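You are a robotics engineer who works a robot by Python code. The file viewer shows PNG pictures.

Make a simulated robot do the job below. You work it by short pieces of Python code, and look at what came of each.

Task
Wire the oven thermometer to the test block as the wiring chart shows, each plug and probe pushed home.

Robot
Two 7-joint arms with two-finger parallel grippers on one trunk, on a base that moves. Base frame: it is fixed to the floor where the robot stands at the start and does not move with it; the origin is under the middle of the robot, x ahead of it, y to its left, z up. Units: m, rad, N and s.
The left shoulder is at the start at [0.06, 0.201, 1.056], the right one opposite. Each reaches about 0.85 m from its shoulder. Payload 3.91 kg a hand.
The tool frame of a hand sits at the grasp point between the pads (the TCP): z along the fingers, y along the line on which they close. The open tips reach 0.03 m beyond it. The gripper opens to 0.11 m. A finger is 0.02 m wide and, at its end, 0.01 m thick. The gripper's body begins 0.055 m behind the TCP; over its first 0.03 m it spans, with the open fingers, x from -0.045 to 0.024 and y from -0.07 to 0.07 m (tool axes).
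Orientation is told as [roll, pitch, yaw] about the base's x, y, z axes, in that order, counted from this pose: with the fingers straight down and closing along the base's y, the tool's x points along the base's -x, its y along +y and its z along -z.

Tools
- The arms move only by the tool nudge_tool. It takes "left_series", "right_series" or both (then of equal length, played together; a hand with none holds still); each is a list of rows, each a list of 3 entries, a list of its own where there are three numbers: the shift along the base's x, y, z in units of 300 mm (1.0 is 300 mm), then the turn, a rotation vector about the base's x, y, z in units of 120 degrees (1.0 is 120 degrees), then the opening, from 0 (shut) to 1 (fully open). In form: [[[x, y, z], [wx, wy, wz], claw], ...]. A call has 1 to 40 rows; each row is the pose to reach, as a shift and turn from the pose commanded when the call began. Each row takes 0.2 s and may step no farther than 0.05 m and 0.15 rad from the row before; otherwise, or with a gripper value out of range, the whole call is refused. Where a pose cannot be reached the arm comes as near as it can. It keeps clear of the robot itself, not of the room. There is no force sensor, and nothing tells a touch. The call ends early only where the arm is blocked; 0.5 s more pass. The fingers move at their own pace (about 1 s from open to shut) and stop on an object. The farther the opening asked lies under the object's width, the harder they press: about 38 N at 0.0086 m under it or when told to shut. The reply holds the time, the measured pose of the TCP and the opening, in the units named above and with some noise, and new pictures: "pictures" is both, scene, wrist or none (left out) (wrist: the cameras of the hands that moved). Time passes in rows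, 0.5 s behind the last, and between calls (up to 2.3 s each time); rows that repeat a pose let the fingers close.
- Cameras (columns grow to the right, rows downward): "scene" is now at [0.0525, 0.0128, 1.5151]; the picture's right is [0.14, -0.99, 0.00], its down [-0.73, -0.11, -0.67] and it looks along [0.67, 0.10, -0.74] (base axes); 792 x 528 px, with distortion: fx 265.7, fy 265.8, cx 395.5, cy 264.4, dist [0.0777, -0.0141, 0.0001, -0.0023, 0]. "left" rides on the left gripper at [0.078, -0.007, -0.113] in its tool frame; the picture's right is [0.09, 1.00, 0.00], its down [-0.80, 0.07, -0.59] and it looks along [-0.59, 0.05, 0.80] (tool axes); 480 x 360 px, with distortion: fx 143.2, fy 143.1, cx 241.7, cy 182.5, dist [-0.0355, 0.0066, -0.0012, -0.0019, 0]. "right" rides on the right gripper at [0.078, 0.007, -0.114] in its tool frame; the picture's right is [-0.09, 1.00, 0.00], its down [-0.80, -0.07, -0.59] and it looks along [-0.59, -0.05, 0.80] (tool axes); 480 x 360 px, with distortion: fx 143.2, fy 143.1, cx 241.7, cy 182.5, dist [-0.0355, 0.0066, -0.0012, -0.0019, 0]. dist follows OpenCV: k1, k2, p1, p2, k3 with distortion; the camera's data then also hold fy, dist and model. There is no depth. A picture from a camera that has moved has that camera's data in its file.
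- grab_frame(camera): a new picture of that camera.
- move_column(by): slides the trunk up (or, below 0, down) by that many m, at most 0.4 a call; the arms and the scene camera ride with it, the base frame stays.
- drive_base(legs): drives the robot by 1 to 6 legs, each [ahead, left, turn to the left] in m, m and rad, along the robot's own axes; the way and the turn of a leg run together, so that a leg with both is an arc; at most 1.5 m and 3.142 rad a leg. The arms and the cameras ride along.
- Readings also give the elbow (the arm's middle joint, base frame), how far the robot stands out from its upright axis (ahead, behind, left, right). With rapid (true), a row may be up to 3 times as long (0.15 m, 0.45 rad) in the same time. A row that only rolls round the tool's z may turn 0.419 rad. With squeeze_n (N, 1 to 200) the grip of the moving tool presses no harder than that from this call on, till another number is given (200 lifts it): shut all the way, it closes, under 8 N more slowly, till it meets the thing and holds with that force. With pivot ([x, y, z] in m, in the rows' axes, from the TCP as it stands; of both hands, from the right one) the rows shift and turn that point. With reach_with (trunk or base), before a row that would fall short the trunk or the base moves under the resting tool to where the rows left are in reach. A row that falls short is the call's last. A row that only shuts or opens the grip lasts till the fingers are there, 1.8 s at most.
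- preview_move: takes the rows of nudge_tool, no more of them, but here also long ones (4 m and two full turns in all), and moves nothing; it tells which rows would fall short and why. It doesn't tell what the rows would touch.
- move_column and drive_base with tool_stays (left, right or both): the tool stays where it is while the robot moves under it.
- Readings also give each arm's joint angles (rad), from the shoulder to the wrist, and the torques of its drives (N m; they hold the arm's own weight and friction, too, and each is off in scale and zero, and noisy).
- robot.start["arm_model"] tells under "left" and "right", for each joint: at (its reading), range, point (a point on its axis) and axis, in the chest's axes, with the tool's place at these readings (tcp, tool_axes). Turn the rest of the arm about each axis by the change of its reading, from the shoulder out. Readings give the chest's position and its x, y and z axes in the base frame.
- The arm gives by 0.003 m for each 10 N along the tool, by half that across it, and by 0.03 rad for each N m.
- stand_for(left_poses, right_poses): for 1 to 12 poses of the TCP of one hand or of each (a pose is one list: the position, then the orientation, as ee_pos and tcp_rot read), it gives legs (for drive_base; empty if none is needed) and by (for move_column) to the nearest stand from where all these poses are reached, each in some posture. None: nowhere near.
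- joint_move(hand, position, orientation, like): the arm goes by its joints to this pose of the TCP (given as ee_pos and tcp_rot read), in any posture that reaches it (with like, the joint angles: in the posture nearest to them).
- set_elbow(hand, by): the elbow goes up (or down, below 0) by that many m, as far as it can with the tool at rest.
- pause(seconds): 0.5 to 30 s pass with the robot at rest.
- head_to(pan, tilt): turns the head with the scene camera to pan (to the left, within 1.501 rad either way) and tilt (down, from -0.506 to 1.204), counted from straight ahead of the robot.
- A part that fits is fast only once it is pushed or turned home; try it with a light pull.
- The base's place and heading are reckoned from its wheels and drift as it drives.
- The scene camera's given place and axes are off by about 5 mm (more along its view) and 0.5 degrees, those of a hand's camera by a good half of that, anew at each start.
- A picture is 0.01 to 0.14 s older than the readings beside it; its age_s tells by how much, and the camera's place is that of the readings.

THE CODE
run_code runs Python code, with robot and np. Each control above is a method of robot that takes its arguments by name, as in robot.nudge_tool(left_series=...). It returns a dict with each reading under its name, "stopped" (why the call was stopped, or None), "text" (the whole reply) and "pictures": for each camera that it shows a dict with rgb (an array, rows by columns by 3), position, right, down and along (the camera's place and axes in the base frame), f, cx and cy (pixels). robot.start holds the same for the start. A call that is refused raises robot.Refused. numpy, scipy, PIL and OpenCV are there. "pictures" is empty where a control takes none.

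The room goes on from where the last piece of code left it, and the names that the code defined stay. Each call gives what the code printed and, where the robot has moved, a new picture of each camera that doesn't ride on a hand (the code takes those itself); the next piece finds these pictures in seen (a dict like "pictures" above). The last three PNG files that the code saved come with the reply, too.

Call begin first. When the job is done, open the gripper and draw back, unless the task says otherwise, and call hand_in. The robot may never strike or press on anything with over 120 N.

Request:
begin()

```text
The code runs in /workdir/runs/start0.
t: 0.0
left_ee_pos: [0.3376, 0.2913, 1.1686]
left_tcp_rot: [0.001, 0.0, 0.0]
left_grip_width: 0.11
left_joint angles: [0.01, -0.101, 0.096, 1.689, -0.339, 1.583, 0.086]
left_joint torques: [-1.73, -4.4, 2.8, -5.51, 0.06, 0.0, 0.09]
left_elbow: [0.0263, 0.3127, 1.3737]
right_ee_pos: [0.4413, -0.0608, 1.1599]
right_tcp_rot: [-0.001, -0.002, 0.0]
right_grip_width: 0.1099
right_joint angles: [-0.991, 0.504, -0.667, 1.339, -0.023, 1.524, 0.372]
right_joint torques: [-3.76, -7.14, 0.5, -5.07, 0.0, 0.15, 0.0]
right_elbow: [0.1513, -0.1744, 1.382]
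trunk travel left (down, up): [-0.5, 0.09]
robot x, y, heading: [0.002, -0.0034, -0.003]
stands out: [0.49, 0.287, 0.38, 0.297]
chest position: [0.0008, 0.0006, 1.0555]
chest axes: [[1.0, 0.0, -0.0012], [0.0, 1.0, -0.0006], [0.0012, 0.0006, 1.0]]
head pan, tilt: [0.145, 0.831]
at 0 s; pictures: scene
```

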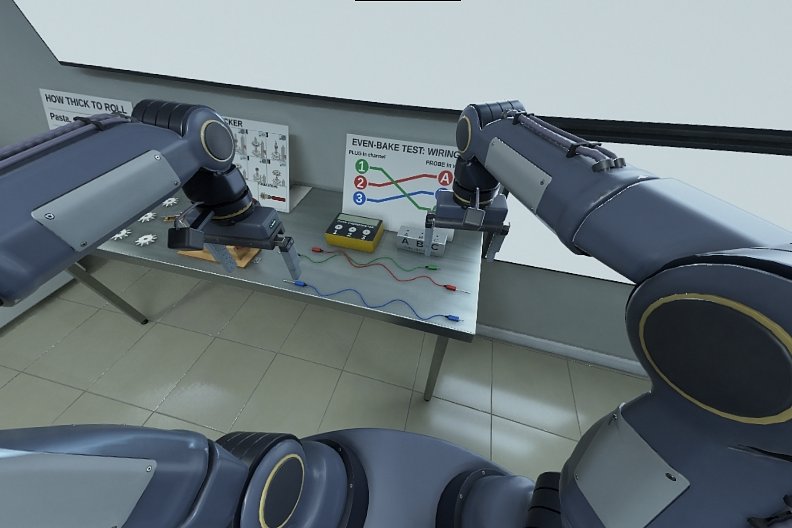

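```python
from PIL import Image
import json
print(robot.start.keys())
print(robot.start['arm_model'])
print({k:v for k,v in robot.start['pictures']['scene'].items() if k!='rgb'})
def save(p,name,scale=1,crop=None):
    im=Image.fromarray(p['rgb'] if isinstance(p,dict) else p)
    if crop: im=im.crop(crop)
    if scale!=1: im=im.resize((int(im.width*scale),int(im.height*scale)),Image.LANCZOS)
    im.save(name)
r=robot.grab_frame(camera='right'); save(r['pictures']['right'],'r.png',2)
print({k:v for k,v in r['pictures']['right'].items() if k!='rgb'})
r=robot.grab_frame(camera='left'); save(r['pictures']['left'],'l.png',2)
save(robot.start['pictures']['scene'],'s.png',4,(260,110,520,350))
```

```text
dict_keys(['stopped', 'text', 't', 'left_ee_pos', 'left_tcp_rot', 'left_grip_width', 'left_joint angles', 'left_joint torques', 'left_elbow', 'right_ee_pos', 'right_tcp_rot', 'right_grip_width', 'right_joint angles', 'right_joint torques', 'right_elbow', 'trunk travel left (down, up)', 'robot x, y, heading', 'stands out', 'chest position', 'chest axes', 'head pan, tilt', 'pictures', 'arm_model'])
{'left': {'at': [0.01082, -0.10036, 0.09617, 1.68878, -0.33912, 1.58266, 0.0857], 'range': [[-2.25147, 2.25147], [-1.46608, 2.05949], [-2.56563, 2.56563], [0.03491, 2.6529], [-2.86234, 2.86234], [-2.00713, 2.00713], [-3.00197, 3.00197]], 'point': [[0.0589, 0.1456, -0.1508], [0.0587, 0.2007, 0.0004], [0.0484, 0.2352, 0.0952], [0.0244, 0.3155, 0.3165], [0.1239, 0.3069, 0.3178], [0.3352, 0.2888, 0.3206], [0.3353, 0.2888, 0.2506]], 'axis': [[-0.0012, 0.3423, 0.9396], [-0.0105, 0.9395, -0.3423], [0.1014, -0.3395, -0.9351], [0.0851, 0.9395, -0.3319], [-0.9963, 0.0856, -0.0132], [0.0856, 0.9963, 0.0008], [-0.0014, -0.0007, 1.0]], 'slides': [False, False, False, False, False, False, False], 'tcp':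 [0.3355, 0.2889, 0.1156], 'tool_axes': [[-1.0, 0.0, -0.0014], [0.0, 1.0, 0.0007], [0.0014, 0.0007, -1.0]]}, 'right': {'at': [-0.99205, 0.50457, -0.66654, 1.33849, -0.02217, 1.5235, 0.37193], 'range': [[-2.25147, 2.25147], [-1.46608, 2.05949], [-2.56563, 2.56563], [0.03491, 2.6529], [-2.86234, 2.86234], [-2.00713, 2.00713], [-3.00197, 3.00197]], 'point': [[0.0589, -0.1468, -0.151], [0.0587, -0.2021, 0.0002], [0.0854, -0.194, 0.0977], [0.1477, -0.1752, 0.3251], [0.2406, -0.139, 0.3206], [0.4381, -0.0621, 0.311], [0.4382, -0.062, 0.241]], 'axis': [[0.0012, 0.3435, -0.9392], [-0.8374, 0.5137, 0.1868], [0.2632, 0.0795, 0.9615], [-0.362, 0.9319, 0.0221], [0.9308, 0.3627, -0.0455], [-0.3631, 0.9318, -0.0001], [0.0017, 0.0006, -1.0]], 'slides': [False, False, False, False, False, False, False], 'tcp': [0.4384, -0.062, 0.106], 'tool_axes': [[-1.0, 0.0004, -0.0017], [0.0004, 1.0, 0.0006], [0.0017, 0.0006, -1.0]]}}
{'position': array([0.0525, 0.0128, 1.5151]), 'right': array([ 1.449e-01, -9.894e-01,  5.000e-04]), 'down': array([-0.7312, -0.1074, -0.6737]), 'along': array([ 0.6666,  0.0973, -0.739 ]), 'f': 265.7, 'cx': 395.5, 'cy': 264.4, 'fy': 265.8, 'dist': array([ 0.0777, -0.0141,  0.0001, -0.0023,  0.    ]), 'model': 'radial', 'age_s': 0.044}
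{'position': array([ 0.3634, -0.0545,  1.2742]), 'right': array([ 0.0913,  0.9958, -0.0012]), 'down': array([ 0.802 , -0.0728,  0.593 ]), 'along': array([ 0.5904, -0.0551, -0.8053]), 'f': 143.2, 'cx': 241.7, 'cy': 182.5, 'fy': 143.1, 'dist': array([-0.0355,  0.0066, -0.0012, -0.0019,  0.    ]), 'model': 'radial', 'age_s': 0.029}
at 0 s; pictures: r.png, l.png, s.png
```

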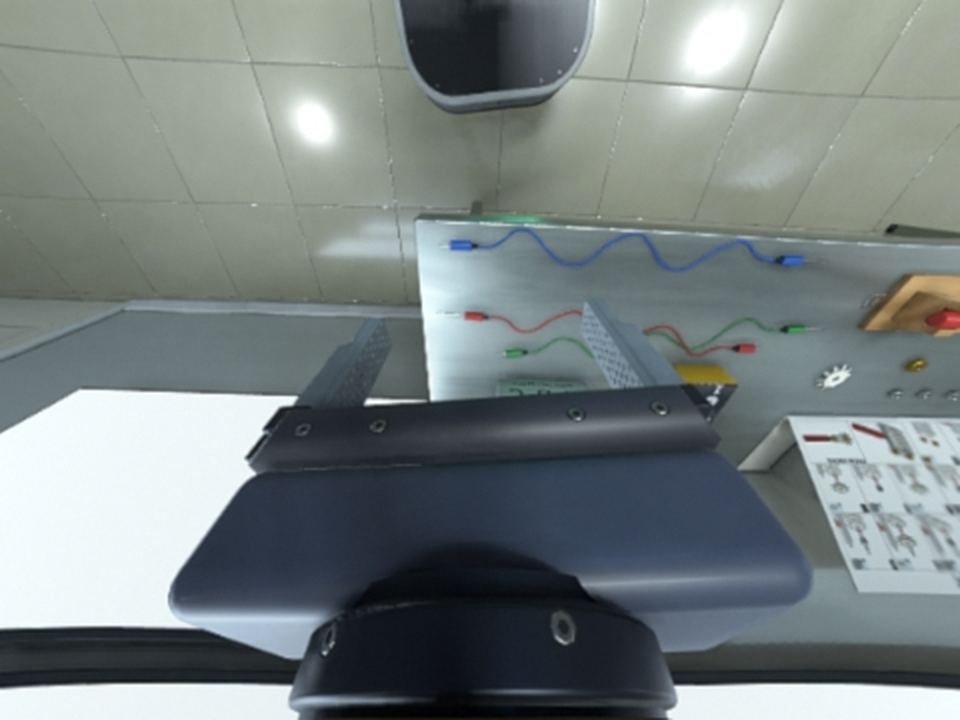

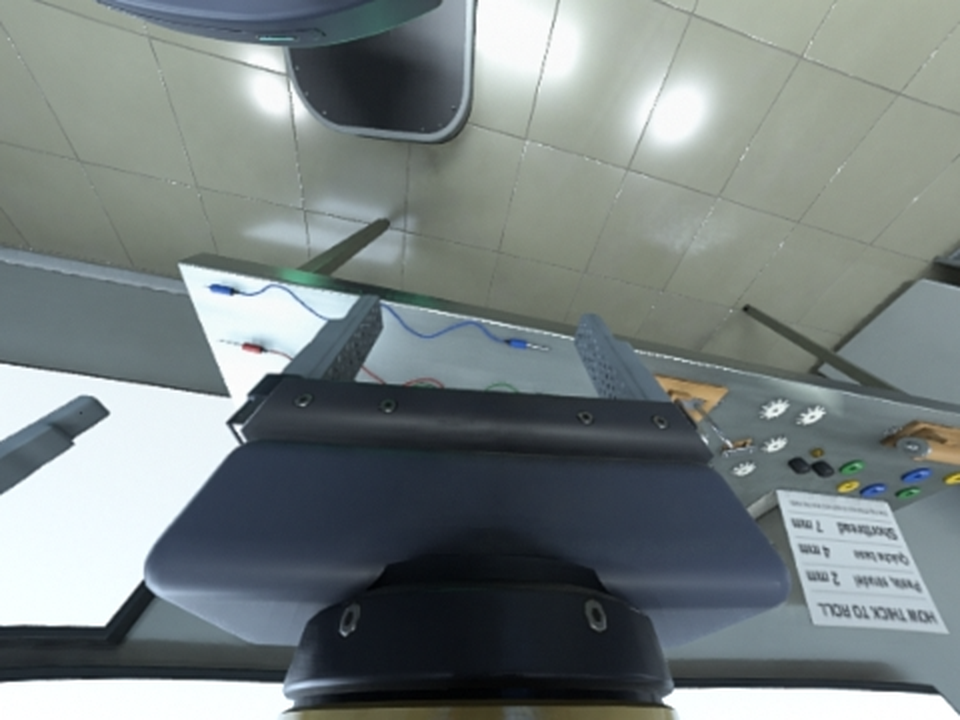

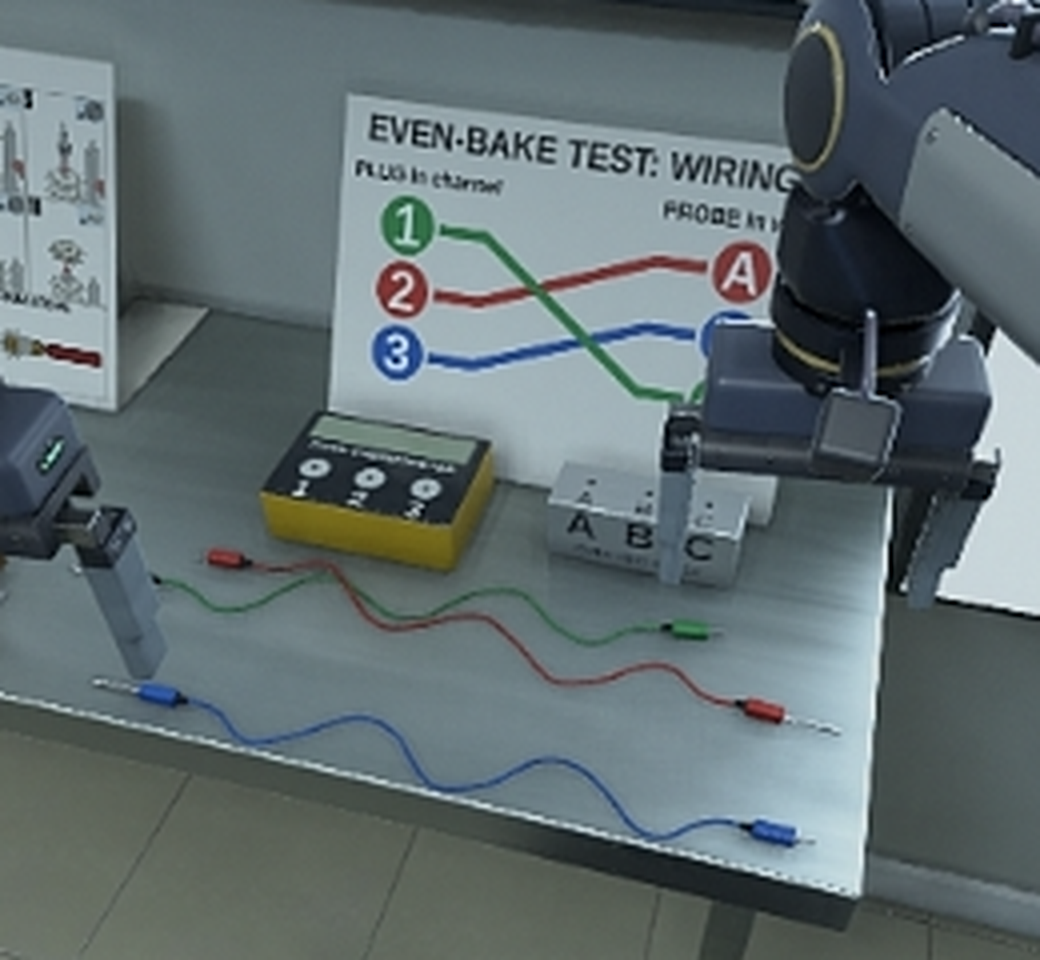

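```python
import cv2
from scipy.spatial.transform import Rotation as Rot
def Kd(p): return np.array([[p['f'],0,p['cx']],[0,p.get('fy',p['f']),p['cy']],[0,0,1.]]), np.array(p['dist'],float)
def Rc(p):
    M=np.array([p['right'],p['down'],p['along']]).T
    u,s,vt=np.linalg.svd(M); return u@vt
def ray(p,uv):
    K,d=Kd(p)
    n=cv2.undistortPointsIter(np.array([[uv]],float),K,d,None,None,(3,100,1e-9))[0,0]
    v=Rc(p)@np.array([n[0],n[1],1.]); return np.array(p['position']),v/np.linalg.norm(v)
def proj(p,X):
    K,d=Kd(p); X=np.atleast_2d(np.array(X,float))
    Xc=(X-p['position'])@Rc(p)
    return cv2.projectPoints(Xc,np.zeros(3),np.zeros(3),K,d)[0][:,0]
def onz(p,uv,z):
    o,v=ray(p,uv); return o+v*(z-o[2])/v[2]
def tri(obs):
    A=np.zeros((3,3));b=np.zeros(3)
    for p,uv in obs:
        o,v=ray(p,uv); M=np.eye(3)-np.outer(v,v); A+=M;b+=M@o
    X=np.linalg.solve(A,b)
    return X,[np.round(proj(p,X)[0]-uv,1) for p,uv in obs]
np.set_printoptions(precision=4,suppress=True,linewidth=160)
S0=robot.start['pictures']['scene']
R0=robot.grab_frame(camera='right')['pictures']['right']
L0=robot.grab_frame(camera='left')['pictures']['left']
def sc(x,y): return (260+x/4-.375,110+y/4-.375)
print('blue plug',tri([(S0,sc(774,833)),(R0,(461/2,245/2)),(L0,(221/2,289/2))]))
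print('blue probe',tri([(S0,sc(158,695)),(R0,(792/2,261/2)),(L0,(519/2,344/2))]))
print('red probe',tri([(S0,sc(764,711)),(R0,(474/2,316/2)),(L0,(251/2,349/2))]))
print('red plug',tri([(S0,sc(226,558)),(R0,(746/2,348/2))]))
print('green plug',tri([(S0,sc(690,630)),(R0,(514/2,353/2))]))
print('corner',tri([(S0,sc(861,893)),(R0,(415/2,219/2)),(L0,(178/2,264/2))]))
```

```text
blue plug (array([ 0.4518, -0.0901,  0.8828]), [array([1.2, 0.1]), array([ 0.8, -1.2]), array([0.6, 0.9])])
blue probe (array([0.5114, 0.3683, 0.8764]), [array([ 1.8, -0.3]), array([ 0.8, -1.1]), array([1.1, 0.4])])
red probe (array([ 0.554 , -0.0835,  0.886 ]), [array([ 1.4, -0.2]), array([ 1. , -0.7]), array([0.3, 0.3])])
red plug (array([0.6702, 0.3808, 0.8639]), [array([0. , 0.1]), array([0.1, 0.1])])
green plug (array([ 0.6504, -0.0248,  0.8562]), [array([0.6, 0.5]), array([0.7, 0.4])])
corner (array([ 0.4196, -0.1454,  0.8747]), [array([0.5, 0.3]), array([ 0.6, -0.1]), array([-0.1,  0.3])])
at 0 s; pictures: none, as the robot has not moved
```

```python
RD=np.diag([-1.,1,-1])
def e2R(e): return Rot.from_euler('xyz',e).as_matrix()@RD
def R2e(R): return Rot.from_matrix(R@RD).as_euler('xyz')
last=robot.pause(seconds=0.5)
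def meas(h,r=None):
    r=r or last
    return np.array(r[h+'_ee_pos']),e2R(r[h+'_tcp_rot'])
cmd={h:[*meas(h),1.0] for h in('left','right')}
def rows_for(h,wps,step=0.03,astep=0.1):
    p0,R0_,g0=cmd[h]; p,R,g=p0,R0_,g0; rows=[]
    for w in wps:
        p1=p if w[0] is None else np.array(w[0],float); R1=R if w[1] is None else w[1]; g1=g if w[2] is None else w[2]
        rv=Rot.from_matrix(R1@R.T).as_rotvec()
        n=max(1,int(np.ceil(np.linalg.norm(p1-p)/step-1e-9)),int(np.ceil(np.linalg.norm(rv)/astep-1e-9)), w[3] if len(w)>3 else 1)
        for i in range(1,n+1):
            rows.append((p+(p1-p)*i/n, Rot.from_rotvec(rv*i/n).as_matrix()@R, g1))
        p,R,g=p1,R1,g1
    return rows
def enc(h,rows):
    p0,R0_,_=cmd[h]
    return [[((p-p0)/0.3).tolist(),(Rot.from_matrix(R@R0_.T).as_rotvec()/np.radians(120)).tolist(),float(g)] for p,R,g in rows]
def path(h,wps,step=0.03,astep=0.1,quiet=False,**kw):
    global last
    rows=rows_for(h,wps,step,astep)
    while rows:
        ch,rows=rows[:40],rows[40:]
        last=robot.nudge_tool(**{h+'_series':enc(h,ch)},**kw)
        cmd[h]=list(ch[-1])
        if last['stopped']:
            print('STOPPED',last['stopped']); print(last['text'])
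            cmd[h]=[*meas(h),ch[-1][2]]; break
    p,R=meas(h)
    if not quiet: print(h,'pos',p,'err mm',np.round((p-cmd[h][0])*1e3,1),'rot',np.round(np.degrees(R2e(R)),1),'aerr',np.round(np.degrees(Rot.from_matrix(R@cmd[h][1].T).as_rotvec()),1),'w',last[h+'_grip_width'])
    return last
def go(h,p=None,R=None,g=None,n=1,**kw): return path(h,[(p,R,g,n)],**kw)
def prev(h,wps):
    r=robot.preview_move(**{h+'_series':enc(h,rows_for(h,wps,0.08,0.25))}); print(r['text']); return r
def cam(c): return robot.grab_frame(camera=c)['pictures'][c]
go('right',[0.36,-0.33,1.16],e2R([0,0,0]))
go('left',[0.28,0.52,1.16],e2R([0,0,0]))
print(last['text'])
r=robot.head_to(pan=0.15,tilt=0.8); S1=r['pictures']['scene']
save(S1,'s.png',4,(260,110,520,350))
```

```text
right pos [ 0.3587 -0.3305  1.1607] err mm [-1.3 -0.5  0.7] rot [0.1 0.  0. ] aerr [0.1 0.  0. ] w 0.1099
left pos [0.2799 0.5173 1.1614] err mm [-0.1 -2.7  1.4] rot [0.1 0.  0. ] aerr [0.1 0.  0. ] w 0.11
t: 6.4
left_ee_pos: [0.2799, 0.5173, 1.1614]
left_tcp_rot: [0.001, 0.0, 0.0]
left_grip_width: 0.11
left_joint angles: [0.311, -0.051, -0.38, 1.415, -0.286, 1.545, -0.717]
left_joint torques: [-1.83, -6.57, 2.53, -5.31, 0.0, 0.03, 0.13]
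left_elbow: [0.0449, 0.3146, 1.3767]
right_ee_pos: [0.3582, -0.3304, 1.16]
right_tcp_rot: [0.001, 0.0, 0.0]
right_grip_width: 0.1099
right_joint angles: [-0.817, -0.063, -0.815, 1.618, -0.393, 1.567, 0.003]
right_joint torques: [-2.09, 0.84, 3.93, -4.67, 0.02, 0.16, 0.0]
right_elbow: [0.0476, -0.3301, 1.3688]
left joints allow a turn about the tool's z of: [2.269, -3.665]
trunk travel left (down, up): [-0.5, 0.09]
robot x, y, heading: [0.002, -0.0034, -0.003]
stands out: [0.403, 0.287, 0.587, 0.4]
chest position: [0.0014, -0.0005, 1.0562]
chest axes: [[1.0, 0.0, -0.0008], [0.0, 1.0, -0.0002], [0.0008, 0.0002, 1.0]]
head pan, tilt: [0.145, 0.831]
at 7 s; pictures: scene, s.png
```

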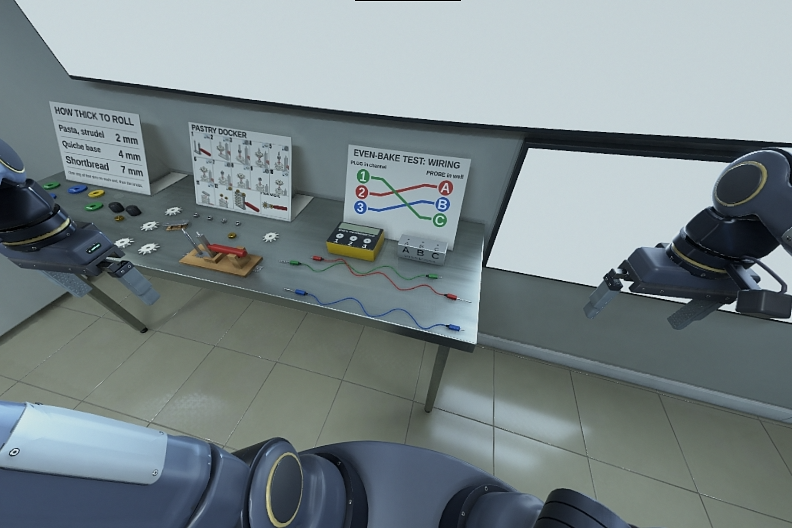

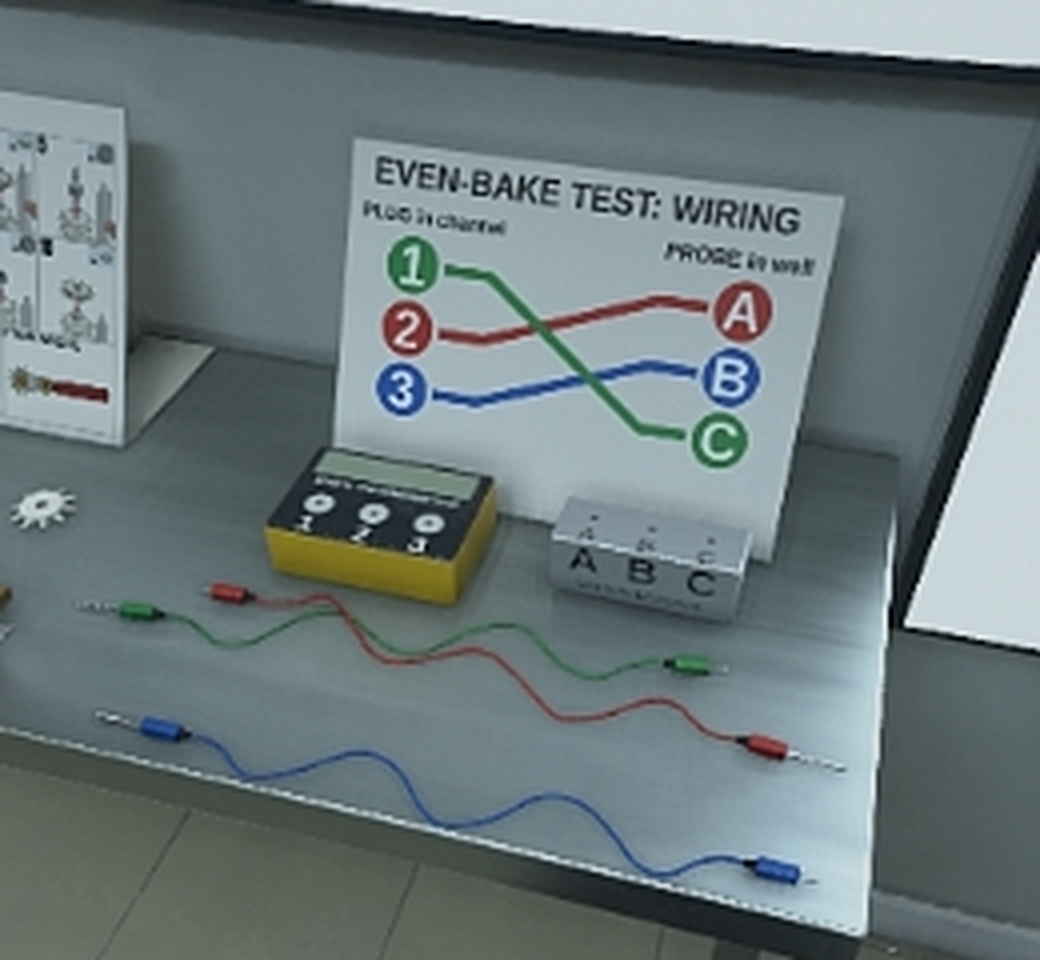

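```python
for n,uv,z in [('meter FL bot',(270,570),.87),('meter FR bot',(455,603),.87),('meter BR bot',(495,522),.87),('blk FL bot',(553,590),.87),('blk FR bot',(737,621),.87),('chart BR',(770,563),.87),('tableBR',(898,455),.87),('tableFR',(866,935),.87),('tableF',(0,728),.87),
 ('gprobe',(138,612),.877),('rplug',(230,594),.877),('gplug',(690,665),.877),('rprobe',(766,748),.877),('bplug',(778,870),.877),('bprobe',(160,730),.877),('gear',(45,505),.875),
 ('s1',(320,503),.91),('s2',(373,513),.91),('s3',(428,523),.91),('A',(593,517),.92),('B',(652,529),.92),('C',(712,540),.92)]:
    print(n,onz(S1,sc(*uv),z))
o,v=ray(S1,sc(843,197)); print(o+v*(0.76-o[0])/v[0])
```

```text
meter FL bot [0.6972 0.3529 0.87  ]
meter FR bot [0.6811 0.1837 0.87  ]
meter BR bot [0.7909 0.1688 0.87  ]
blk FL bot [0.7095 0.1027 0.87  ]
blk FR bot [ 0.6955 -0.0565  0.87  ]
chart BR [ 0.7722 -0.0837  0.87  ]
tableBR [ 0.9483 -0.2073  0.87  ]
tableFR [ 0.4211 -0.1453  0.87  ]
tableF [0.499  0.4948 0.87  ]
gprobe [0.6247 0.4399 0.877 ]
rplug [0.6565 0.3729 0.877 ]
gplug [ 0.6334 -0.0196  0.877 ]
rprobe [ 0.5587 -0.08    0.877 ]
bplug [ 0.4559 -0.0882  0.877 ]
bprobe [0.5088 0.3729 0.877 ]
gear [0.745  0.5795 0.875 ]
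s1 [0.7471 0.3165 0.91  ]
s2 [0.741 0.267 0.91 ]
s3 [0.7352 0.2165 0.91  ]
A [0.753  0.0744 0.92  ]
B [0.7448 0.0229 0.92  ]
C [ 0.7382 -0.0281  0.92  ]
[ 0.76   -0.0786  1.2041]
at 7 s; pictures: none, as the robot has not moved
```

```python
last=robot.drive_base(legs=[[0,0,-0.126],[0.08,0.24,0]])
print(last['text'])
for h in cmd: cmd[h]=[*meas(h),1.0]
last=robot.head_to(pan=0.0,tilt=0.85); S2=last['pictures']['scene']
save(S2,'s.png',3,(200,120,600,380))
```

```text
t: 9.7
left_ee_pos: [0.4535, 0.7092, 1.1596]
left_tcp_rot: [-0.003, 0.001, -0.124]
left_grip_width: 0.11
left_joint angles: [0.309, -0.054, -0.377, 1.415, -0.288, 1.548, -0.714]
left_joint torques: [-1.98, -6.85, 3.03, -5.27, 0.01, 0.09, 0.14]
left_elbow: [0.1912, 0.5323, 1.3751]
right_ee_pos: [0.4266, -0.1412, 1.1616]
right_tcp_rot: [0.0, 0.001, -0.123]
right_grip_width: 0.1099
right_joint angles: [-0.815, -0.066, -0.817, 1.62, -0.396, 1.567, 0.0]
right_joint torques: [-1.34, 0.15, 3.01, -4.64, -0.04, 0.09, -0.06]
right_elbow: [0.1157, -0.1072, 1.3649]
trunk travel left (down, up): [-0.5, 0.09]
robot x, y, heading: [0.1119, 0.2298, -0.124]
stands out: [0.404, 0.287, 0.59, 0.398]
chest position: [0.1149, 0.2332, 1.0553]
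chest axes: [[0.9922, -0.1243, -0.0015], [0.1243, 0.9922, -0.0029], [0.0019, 0.0027, 1.0]]
head pan, tilt: [0.15, 0.801]
at 11 s; pictures: scene, s.png
```

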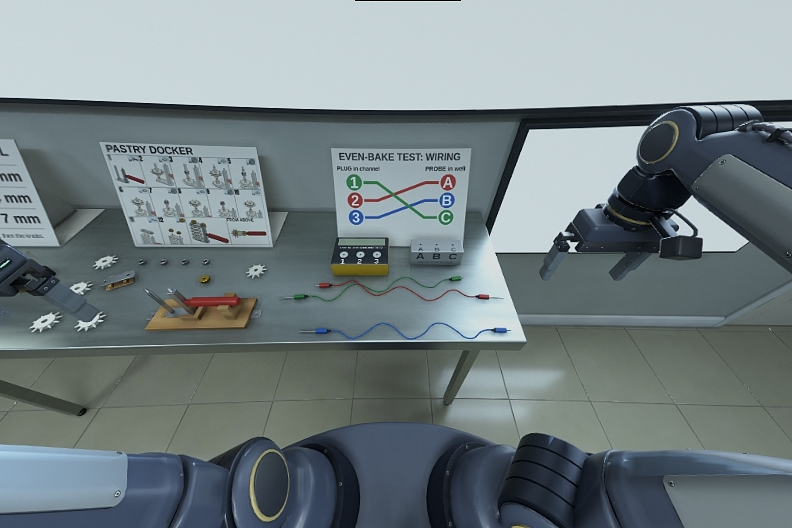

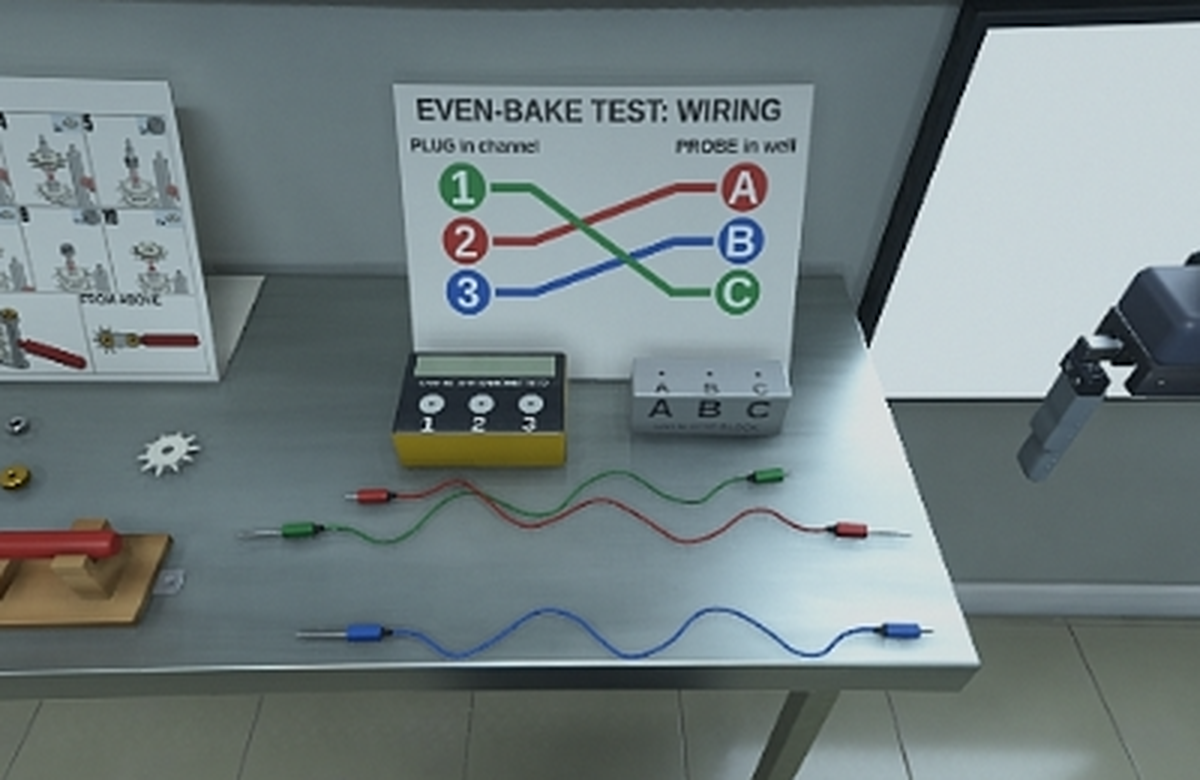

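```python
PSI=-0.124; O=np.array([0.112,0.230,0]); RT=Rot.from_euler('z',PSI).as_matrix()
def W(f,l=None,z=None):
    v=np.array(f if l is None else [f,l,z],float); return O+RT@v
def T(X): return (np.array(X)-O)@RT
def TR(yaw,tilt,roll=0):
    # tilt>0: fingers lean away from the camera side
    return RT@Rot.from_euler('z',yaw,degrees=True).as_matrix()@Rot.from_euler('x',roll,degrees=True).as_matrix()@Rot.from_euler('y',-tilt,degrees=True).as_matrix()@RD
def s2(x,y): return (200+x/3-.33,120+y/3-.33)
print('chart TR',T(tri([(S1,sc(843,197)),(S2,s2(814,85))])[0]))
print('chart TL',T(tri([(S1,sc(355,140)),(S2,s2(393,84))])[0]))
print('chart BR',T(tri([(S1,sc(770,563)),(S2,s2(789,380))])[0]))
for n,a,b in [('s1',(320,503),(432,404)),('s2',(373,513),(481,404)),('s3',(428,523),(531,404)),('A',(593,517),(661,373)),('B',(652,529),(710,373)),('C',(712,540),(758,374)),('gprobe',(138,612),(297,530)),('bplug',(778,870),(903,631))]:
    X,e=tri([(S1,sc(*a)),(S2,s2(*b))]); print(n,T(X),e)
views=[]
def snap(h,tag=''):
    r=robot.grab_frame(camera=h); p=r['pictures'][h]; p=dict(p); p['hand']=h; p['tag']=tag
    global last
    if h!='scene':
        rr=r if h+'_ee_pos' in r else last
        p['tcp'],p['R']=meas(h,rr)
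    views.append(p); return p
go('right',W(0.48,-0.14,1.06),TR(0,25))
p=snap('right'); save(p,'r.png',2); print(T(p['position']))
print(robot.grab_frame(camera='right').keys())
```

```text
chart TR [ 0.8472 -0.2269  1.1321]
chart TL [0.8512 0.1949 1.1297]
chart BR [ 0.6971 -0.2298  0.868 ]
s1 [0.6093 0.1578 0.9205] [array([ 0.1, -0.2]), array([-0.1,  0.2])]
s2 [0.6079 0.1079 0.922 ] [array([ 0.1, -0.2]), array([-0.1,  0.3])]
s3 [0.6058 0.0569 0.9244] [array([ 0.1, -0.2]), array([-0.1,  0.3])]
A [ 0.6472 -0.0771  0.928 ] [array([ 0.1, -0.2]), array([-0.1,  0.2])]
B [ 0.6481 -0.1284  0.9264] [array([ 0.1, -0.3]), array([-0.1,  0.4])]
C [ 0.6497 -0.1791  0.9241] [array([ 0.1, -0.2]), array([-0.1,  0.2])]
gprobe [0.4915 0.2789 0.8678] [array([ 0.2, -0.3]), array([-0.2,  0.4])]
bplug [ 0.3825 -0.2736  0.8755] [array([ 0.1, -0.3]), array([-0.1,  0.3])]
right pos [0.5702 0.0295 1.0598] err mm [-0.8 -2.2 -0.2] rot [ -0.1 -24.8  -6.8] aerr [-0.   0.2  0.3] w 0.1099
[ 0.3614 -0.1378  1.1286]
dict_keys(['stopped', 'text', 'taken', 'pictures'])
at 14 s; pictures: scene, r.png
```

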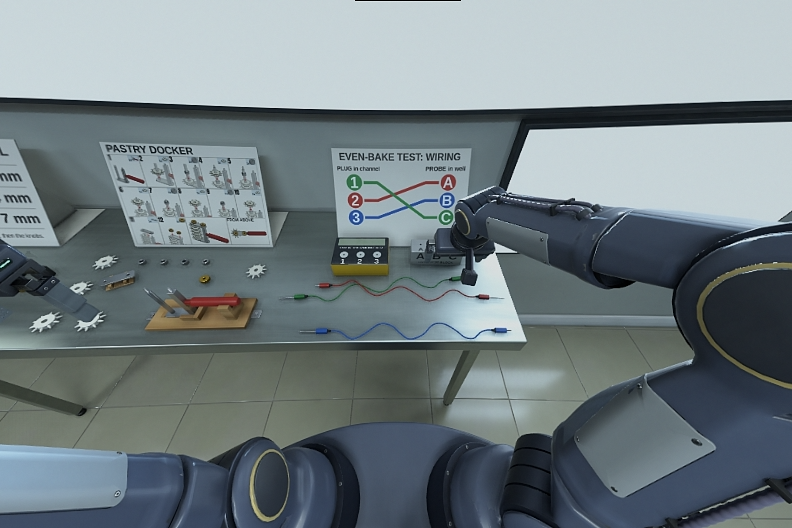

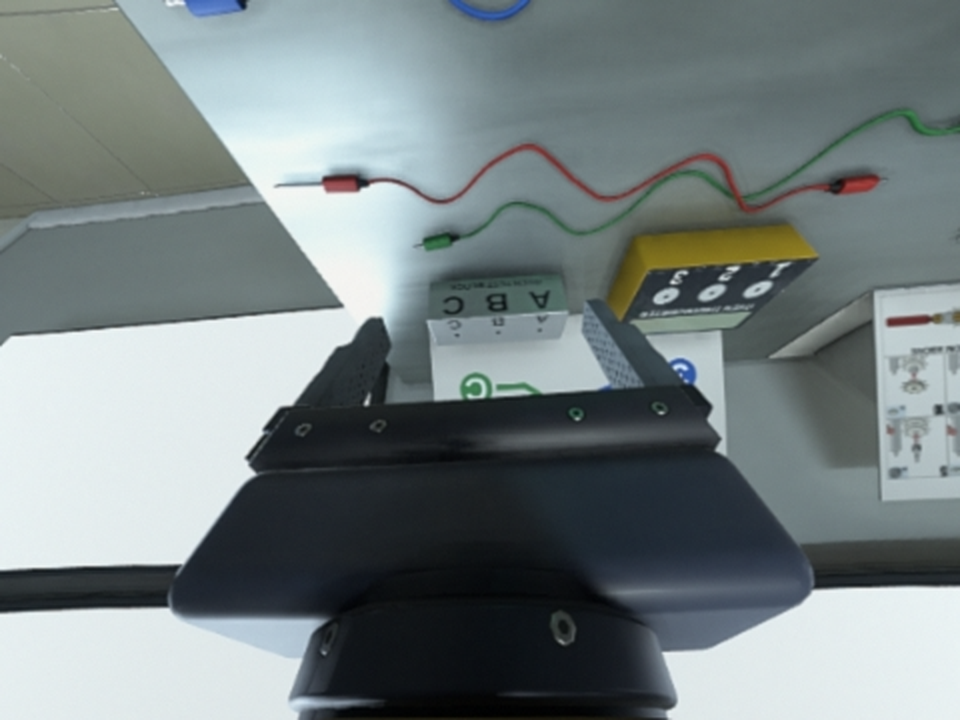

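```python
from PIL import ImageDraw
def snap(h,tag='',n=3):
    ps=[robot.grab_frame(camera=h)['pictures'][h] for i in range(n)]
    p=dict(ps[-1]); p['rgb']=np.mean([q['rgb'] for q in ps],0).round().astype(np.uint8)
    for k in('position','right','down','along'): p[k]=np.mean([q[k] for q in ps],0)
    p['hand']=h; p['tag']=tag
    if h!='scene': p['tcp'],p['R']=meas(h); p['cmd']=(cmd[h][0].copy(),cmd[h][1].copy())
    p['id']=len(views); views.append(p); return p
def remap(p,X,shape):
    uv=proj(p,X.reshape(-1,3)).reshape(*shape,2).astype(np.float32)
    return cv2.remap(p['rgb'],uv[...,0],uv[...,1],cv2.INTER_CUBIC)
def ortho(p,f0,f1,l0,l1,z,ppm=4000,grid=0.01):
    H=int((f1-f0)*ppm);Wd=int((l1-l0)*ppm)
    ff,ll=np.meshgrid(f1-(np.arange(H)+.5)/ppm,l1-(np.arange(Wd)+.5)/ppm,indexing='ij')
    X=np.stack([ff,ll,np.full_like(ff,z)],-1)@RT.T+O
    im=Image.fromarray(remap(p,X,(H,Wd))); d=ImageDraw.Draw(im)
    if grid:
        for f in np.arange(np.ceil(f0/grid),f1/grid)*grid:
            y=(f1-f)*ppm; d.line([0,y,8,y],fill=(255,255,0)); d.text((10,y-5),'%d'%round(f*1e3),fill=(255,255,0))
        for l in np.arange(np.ceil(l0/grid),l1/grid)*grid:
            x=(l1-l)*ppm; d.line([x,0,x,8],fill=(255,255,0)); d.text((x-8,10),'%d'%round(l*1e3),fill=(255,255,0))
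    return im
def stack(ims,name,horiz=False):
    if horiz: o=Image.new('RGB',(sum(i.width for i in ims),max(i.height for i in ims)))
    else: o=Image.new('RGB',(max(i.width for i in ims),sum(i.height for i in ims)))
    k=0
    for i in ims:
        o.paste(i,(k,0) if horiz else (0,k)); k+=i.width if horiz else i.height
    if name: o.save(name)
    return o
views=[]
for pos,R in [((0.60,-0.13,1.00),TR(0,10)),((0.58,-0.13,1.00),TR(0,35)),((0.58,-0.02,1.00),TR(0,20)),((0.57,0.105,1.0),TR(0,10)),((0.55,0.105,1.0),TR(0,35))]:
    go('right',W(pos),R,n=2); last=robot.pause(seconds=0.5); p=snap('right'); print(T(p['position']))
stack([ortho(p,0.57,0.69,-0.22,0.2,0.925,2400) for p in views],'o.png')
save(views[0]['rgb'][::-1,::-1],'a.png',2);save(views[3]['rgb'][::-1,::-1],'b.png',2)
```

```text
right pos [0.6891 0.0246 0.9997] err mm [-2.2 -2.2 -0.3] rot [  0.  -10.   -7.2] aerr [ 0.   0.  -0.1] w 0.1099
[ 0.5008 -0.1275  1.0974]
right pos [0.6686 0.0277 1.    ] err mm [-2.9 -1.6  0. ] rot [  0.5 -35.   -7.4] aerr [ 0.4 -0.   0. ] w 0.1099
[ 0.4495 -0.1268  1.0495]
right pos [0.6828 0.1369 0.9978] err mm [-2.3 -1.5 -2.2] rot [  0.1 -19.9  -7.4] aerr [ 0.1  0.1 -0.3] w 0.1099
[ 0.4667 -0.017   1.0778]
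right pos [0.6888 0.2611 0.9994] err mm [-1.8 -2.6 -0.6] rot [ -0.1 -10.   -7. ] aerr [-0.1 -0.   0. ] w 0.1099
[0.471  0.1072 1.097 ]
right pos [0.6688 0.2637 1.0003] err mm [-2.  -2.5  0.3] rot [  0.1 -35.1  -7.2] aerr [ 0.1 -0.1  0. ] w 0.1099
[0.4202 0.1095 1.0457]
at 23 s; pictures: scene, o.png, a.png, b.png
```

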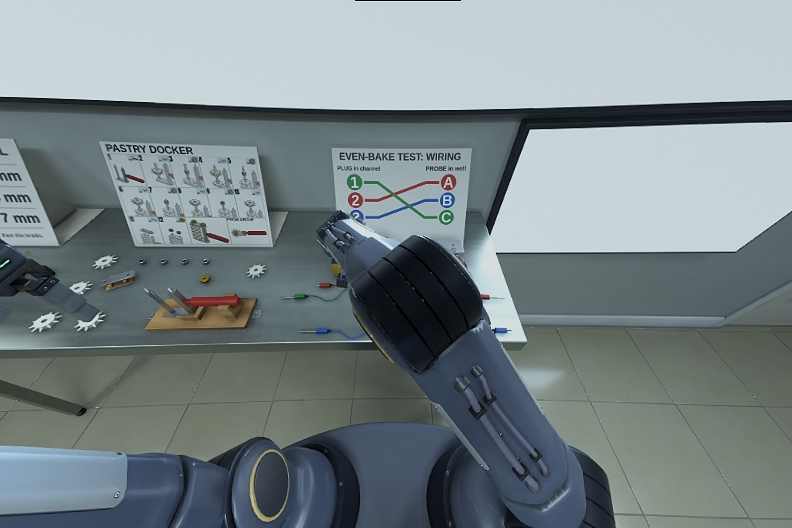

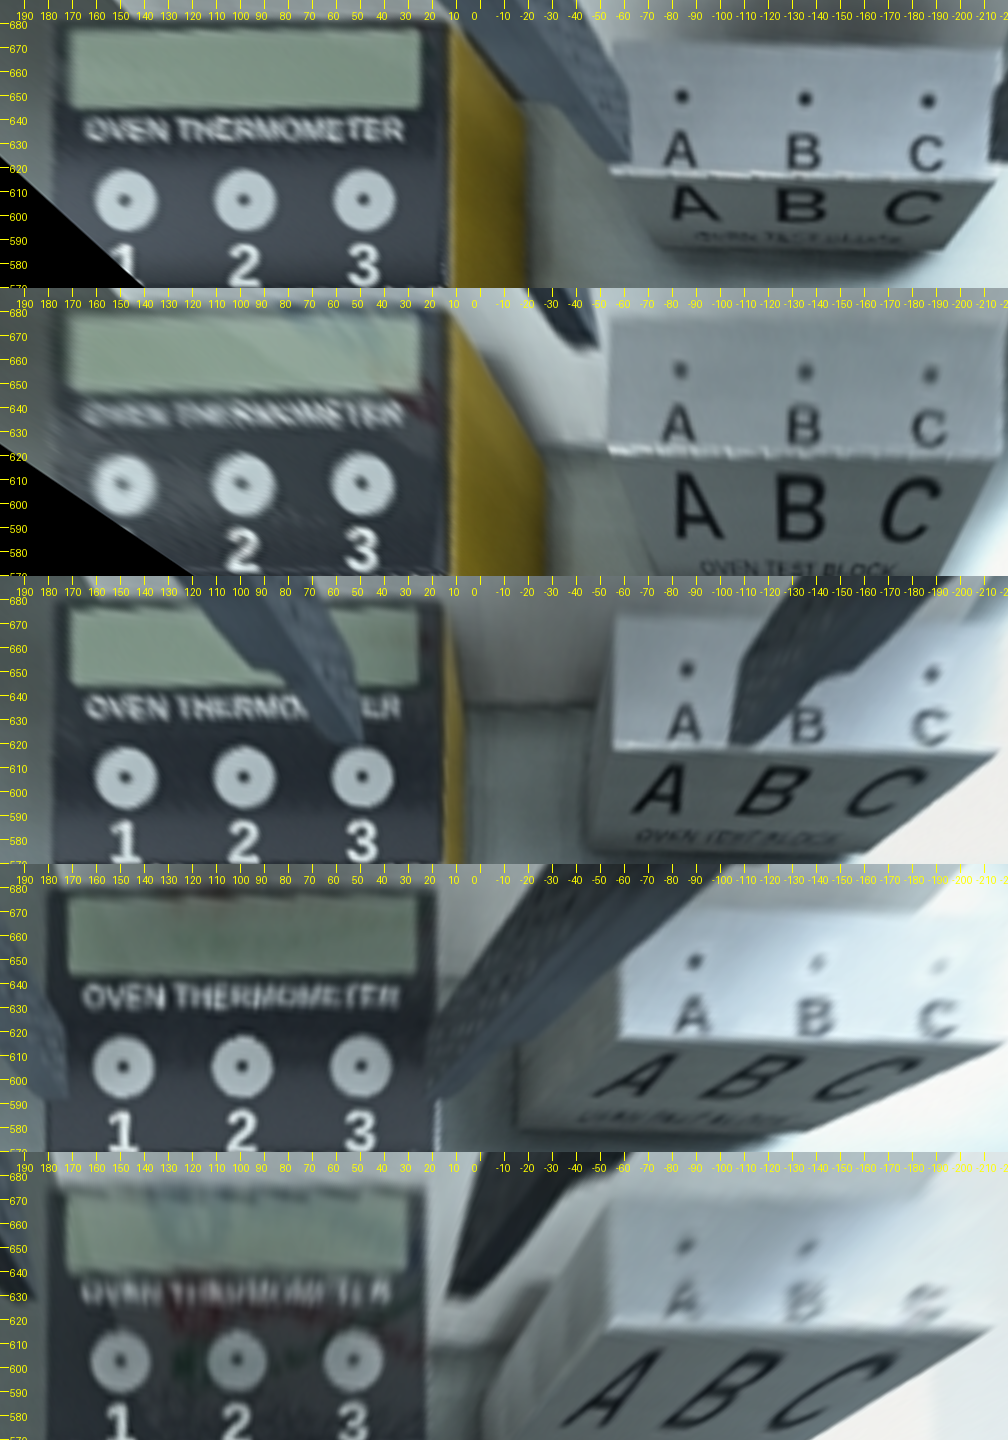

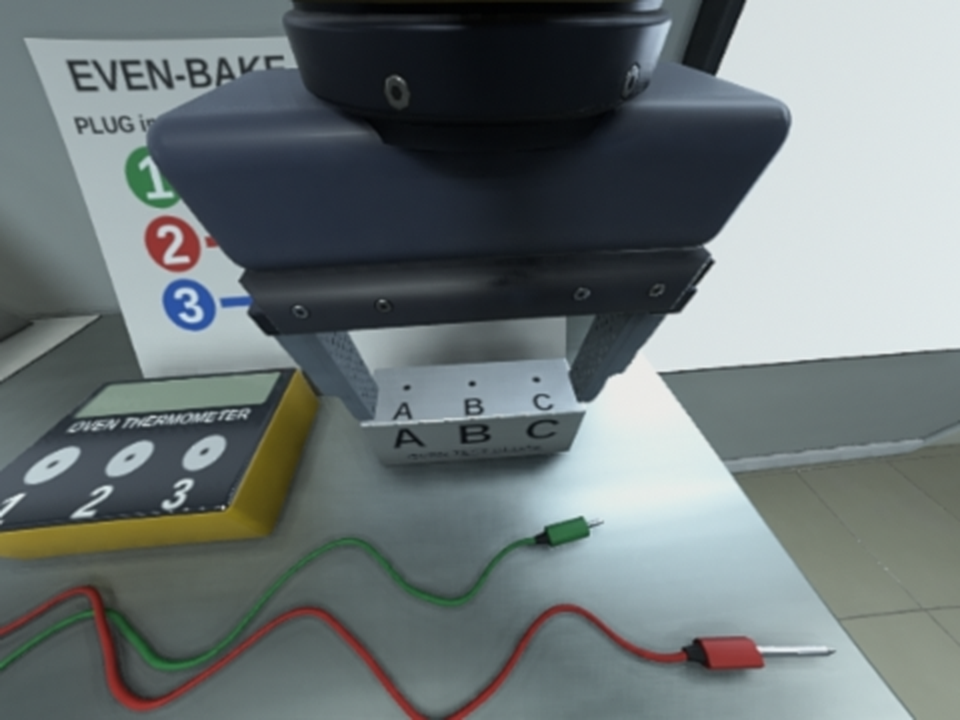

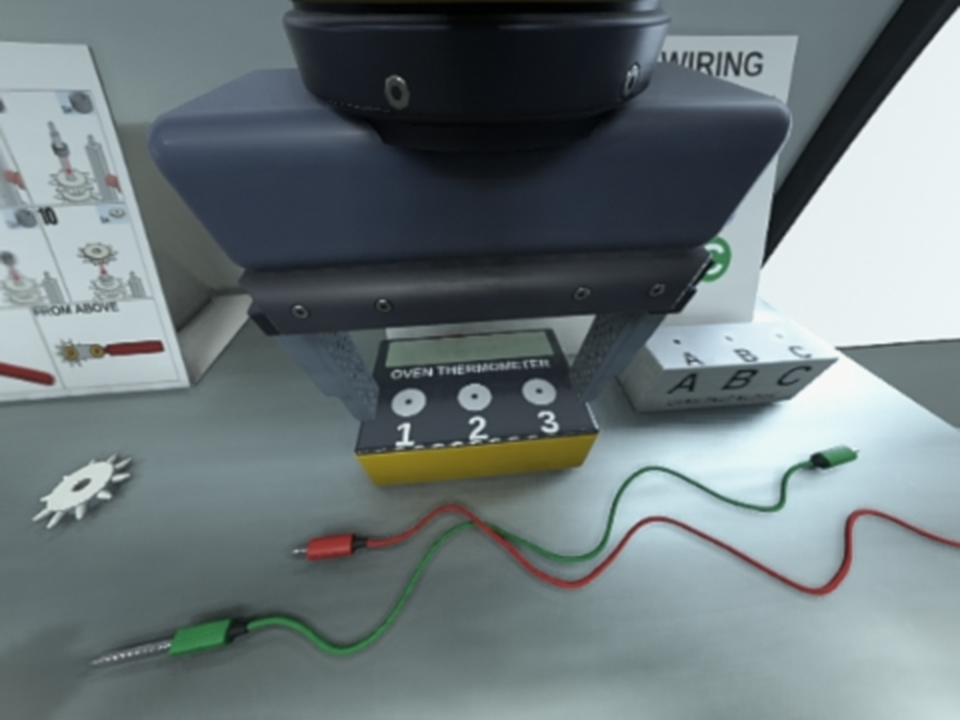

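```python
P=[];C=[]
for i in range(6):
    last=robot.pause(seconds=0.5); P.append(np.r_[last['right_ee_pos'],last['right_tcp_rot']])
    q=robot.grab_frame(camera='right')['pictures']['right']; C.append(np.r_[q['position'],q['along']])
print(np.array(P)); print(np.array(C))
for i in range(3):
    q=robot.grab_frame(camera='right'); print(q['pictures']['right']['position'],q['taken'],q['text'])
H0={'1':(.604,.148,.923),'2':(.604,.099,.923),'3':(.604,.049,.923),'A':(.645,-.085,.929),'B':(.644,-.135,.929),'C':(.643,-.185,.929)}
def findhole(p,c,ring,search=0.007):
    ppm=4000; hw=0.022
    im=np.array(ortho(p,c[0]-hw,c[0]+hw,c[1]-hw,c[1]+hw,c[2],ppm,0).convert('L'),np.float32)
    n=im.shape[0]
    rr=int(0.015*ppm) if ring else int(0.006*ppm)
    yy,xx=np.mgrid[-rr:rr+1,-rr:rr+1]; r=np.hypot(xx,yy)/ppm
    t=np.where(r<0.0025,0,1.).astype(np.float32)
    if ring: t[r>0.0125]=0
    t=cv2.GaussianBlur(t,(0,0),4)
    m=cv2.matchTemplate(im,t,cv2.TM_CCOEFF_NORMED)
    k=int(search*ppm); c0=m.shape[0]//2; mm=np.full_like(m,-1); s=slice(max(1,c0-k),min(m.shape[0]-1,c0+k+1)); mm[s,s]=m[s,s]
    y,x=np.unravel_index(mm.argmax(),m.shape)
    dy=.5*(m[y-1,x]-m[y+1,x])/(m[y-1,x]-2*m[y,x]+m[y+1,x]); dx=.5*(m[y,x-1]-m[y,x+1])/(m[y,x-1]-2*m[y,x]+m[y,x+1])
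    f=c[0]+hw-(y+dy+rr+.5)/ppm; l=c[1]+hw-(x+dx+rr+.5)/ppm
    return np.array([f,l,c[2]]),proj(p,W(f,l,c[2]))[0],m[y,x]
for p in views:
    for k,c in H0.items():
        X,uv,s=findhole(p,c,k in '123'); print(p['id'],k,X,uv.round(1),round(float(s),2))
```

```text
[[ 0.6686  0.2639  1.0003  0.     -0.609  -0.124 ]
 [ 0.6686  0.2639  1.0003  0.     -0.609  -0.124 ]
 [ 0.6686  0.2639  1.0003 -0.001  -0.61   -0.126 ]
 [ 0.6686  0.2639  1.0003 -0.001  -0.61   -0.126 ]
 [ 0.6686  0.2639  1.0003  0.     -0.608  -0.122 ]
 [ 0.6686  0.2639  1.0003  0.     -0.608  -0.122 ]]
[[ 0.5425  0.2867  1.0457  0.9325 -0.1664 -0.3206]
 [ 0.5425  0.2867  1.0457  0.9325 -0.1664 -0.3206]
 [ 0.5425  0.2867  1.0457  0.9325 -0.1664 -0.3206]
 [ 0.5425  0.2867  1.0457  0.9325 -0.1664 -0.3206]
 [ 0.5425  0.2867  1.0457  0.9325 -0.1664 -0.3206]
 [ 0.5425  0.2867  1.0457  0.9325 -0.1664 -0.3206]]
[0.5425 0.2867 1.0457]  taken
[0.5425 0.2867 1.0457]  taken
[0.5425 0.2867 1.0457]  taken
0 1 [0.6075 0.1507 0.923 ] [452.8 127.2] 0.99
0 2 [0.6076 0.1005 0.923 ] [414.3 130.5] 0.99
0 3 [0.6077 0.0502 0.923 ] [377.2 133.4] 0.99
0 A [ 0.6463 -0.0852  0.929 ] [276.  165.6] 0.99
0 B [ 0.6453 -0.1354  0.929 ] [243.4 167.6] 0.99
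0 C [ 0.6444 -0.1854  0.929 ] [211.3 169.6] 0.98
1 1 [0.6105 0.1525 0.923 ] [456.5 113.7] 0.94
1 2 [0.6105 0.1022 0.923 ] [417.  117.3] 0.98
1 3 [0.6107 0.0516 0.923 ] [378.6 120.7] 0.98
1 A [ 0.649  -0.0851  0.929 ] [273.1 148.4] 0.95
1 B [ 0.6483 -0.1355  0.929 ] [241.3 150.9] 0.95
1 C [ 0.6471 -0.1858  0.929 ] [209.9 153.3] 0.94
2 1 [0.6076 0.1496 0.923 ] [365.9 136.6] 0.99
2 2 [0.6078 0.0997 0.923 ] [330.1 139.5] 0.99
2 3 [0.6078 0.0498 0.923 ] [294.3 142.4] 0.99
2 A [ 0.6463 -0.0845  0.929 ] [207.5 170.2] 0.97
2 B [ 0.6408 -0.1327  0.929 ] [177.7 170.4] 0.28
2 C [ 0.6443 -0.1837  0.929 ] [149.7 174.1] 0.94
3 1 [0.6065 0.1488 0.923 ] [275.  158.3] 0.98
3 2 [0.6067 0.0989 0.923 ] [242.2 161. ] 0.98
3 3 [0.6067 0.049  0.923 ] [209.9 163.6] 0.98
3 A [ 0.6452 -0.085   0.929 ] [141.  188.6] 0.96
3 B [ 0.6445 -0.1348  0.929 ] [115.1 190.2] 0.93
3 C [ 0.6429 -0.1844  0.929 ] [ 89.7 191.4] 0.93
4 1 [0.6055 0.1503 0.923 ] [273.3 142.1] 0.98
4 2 [0.606  0.1009 0.923 ] [240.4 145. ] 0.99
4 3 [0.6059 0.0516 0.923 ] [208.2 147.7] 0.98
4 A [ 0.6432 -0.0791  0.929 ] [143.8 168.1] 0.91
4 B [ 0.6426 -0.1281  0.929 ] [118.7 170. ] 0.79
4 C [ 0.6447 -0.1959  0.929 ] [ 86.9 173.2] 0.34
at 26 s; pictures: scene
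```

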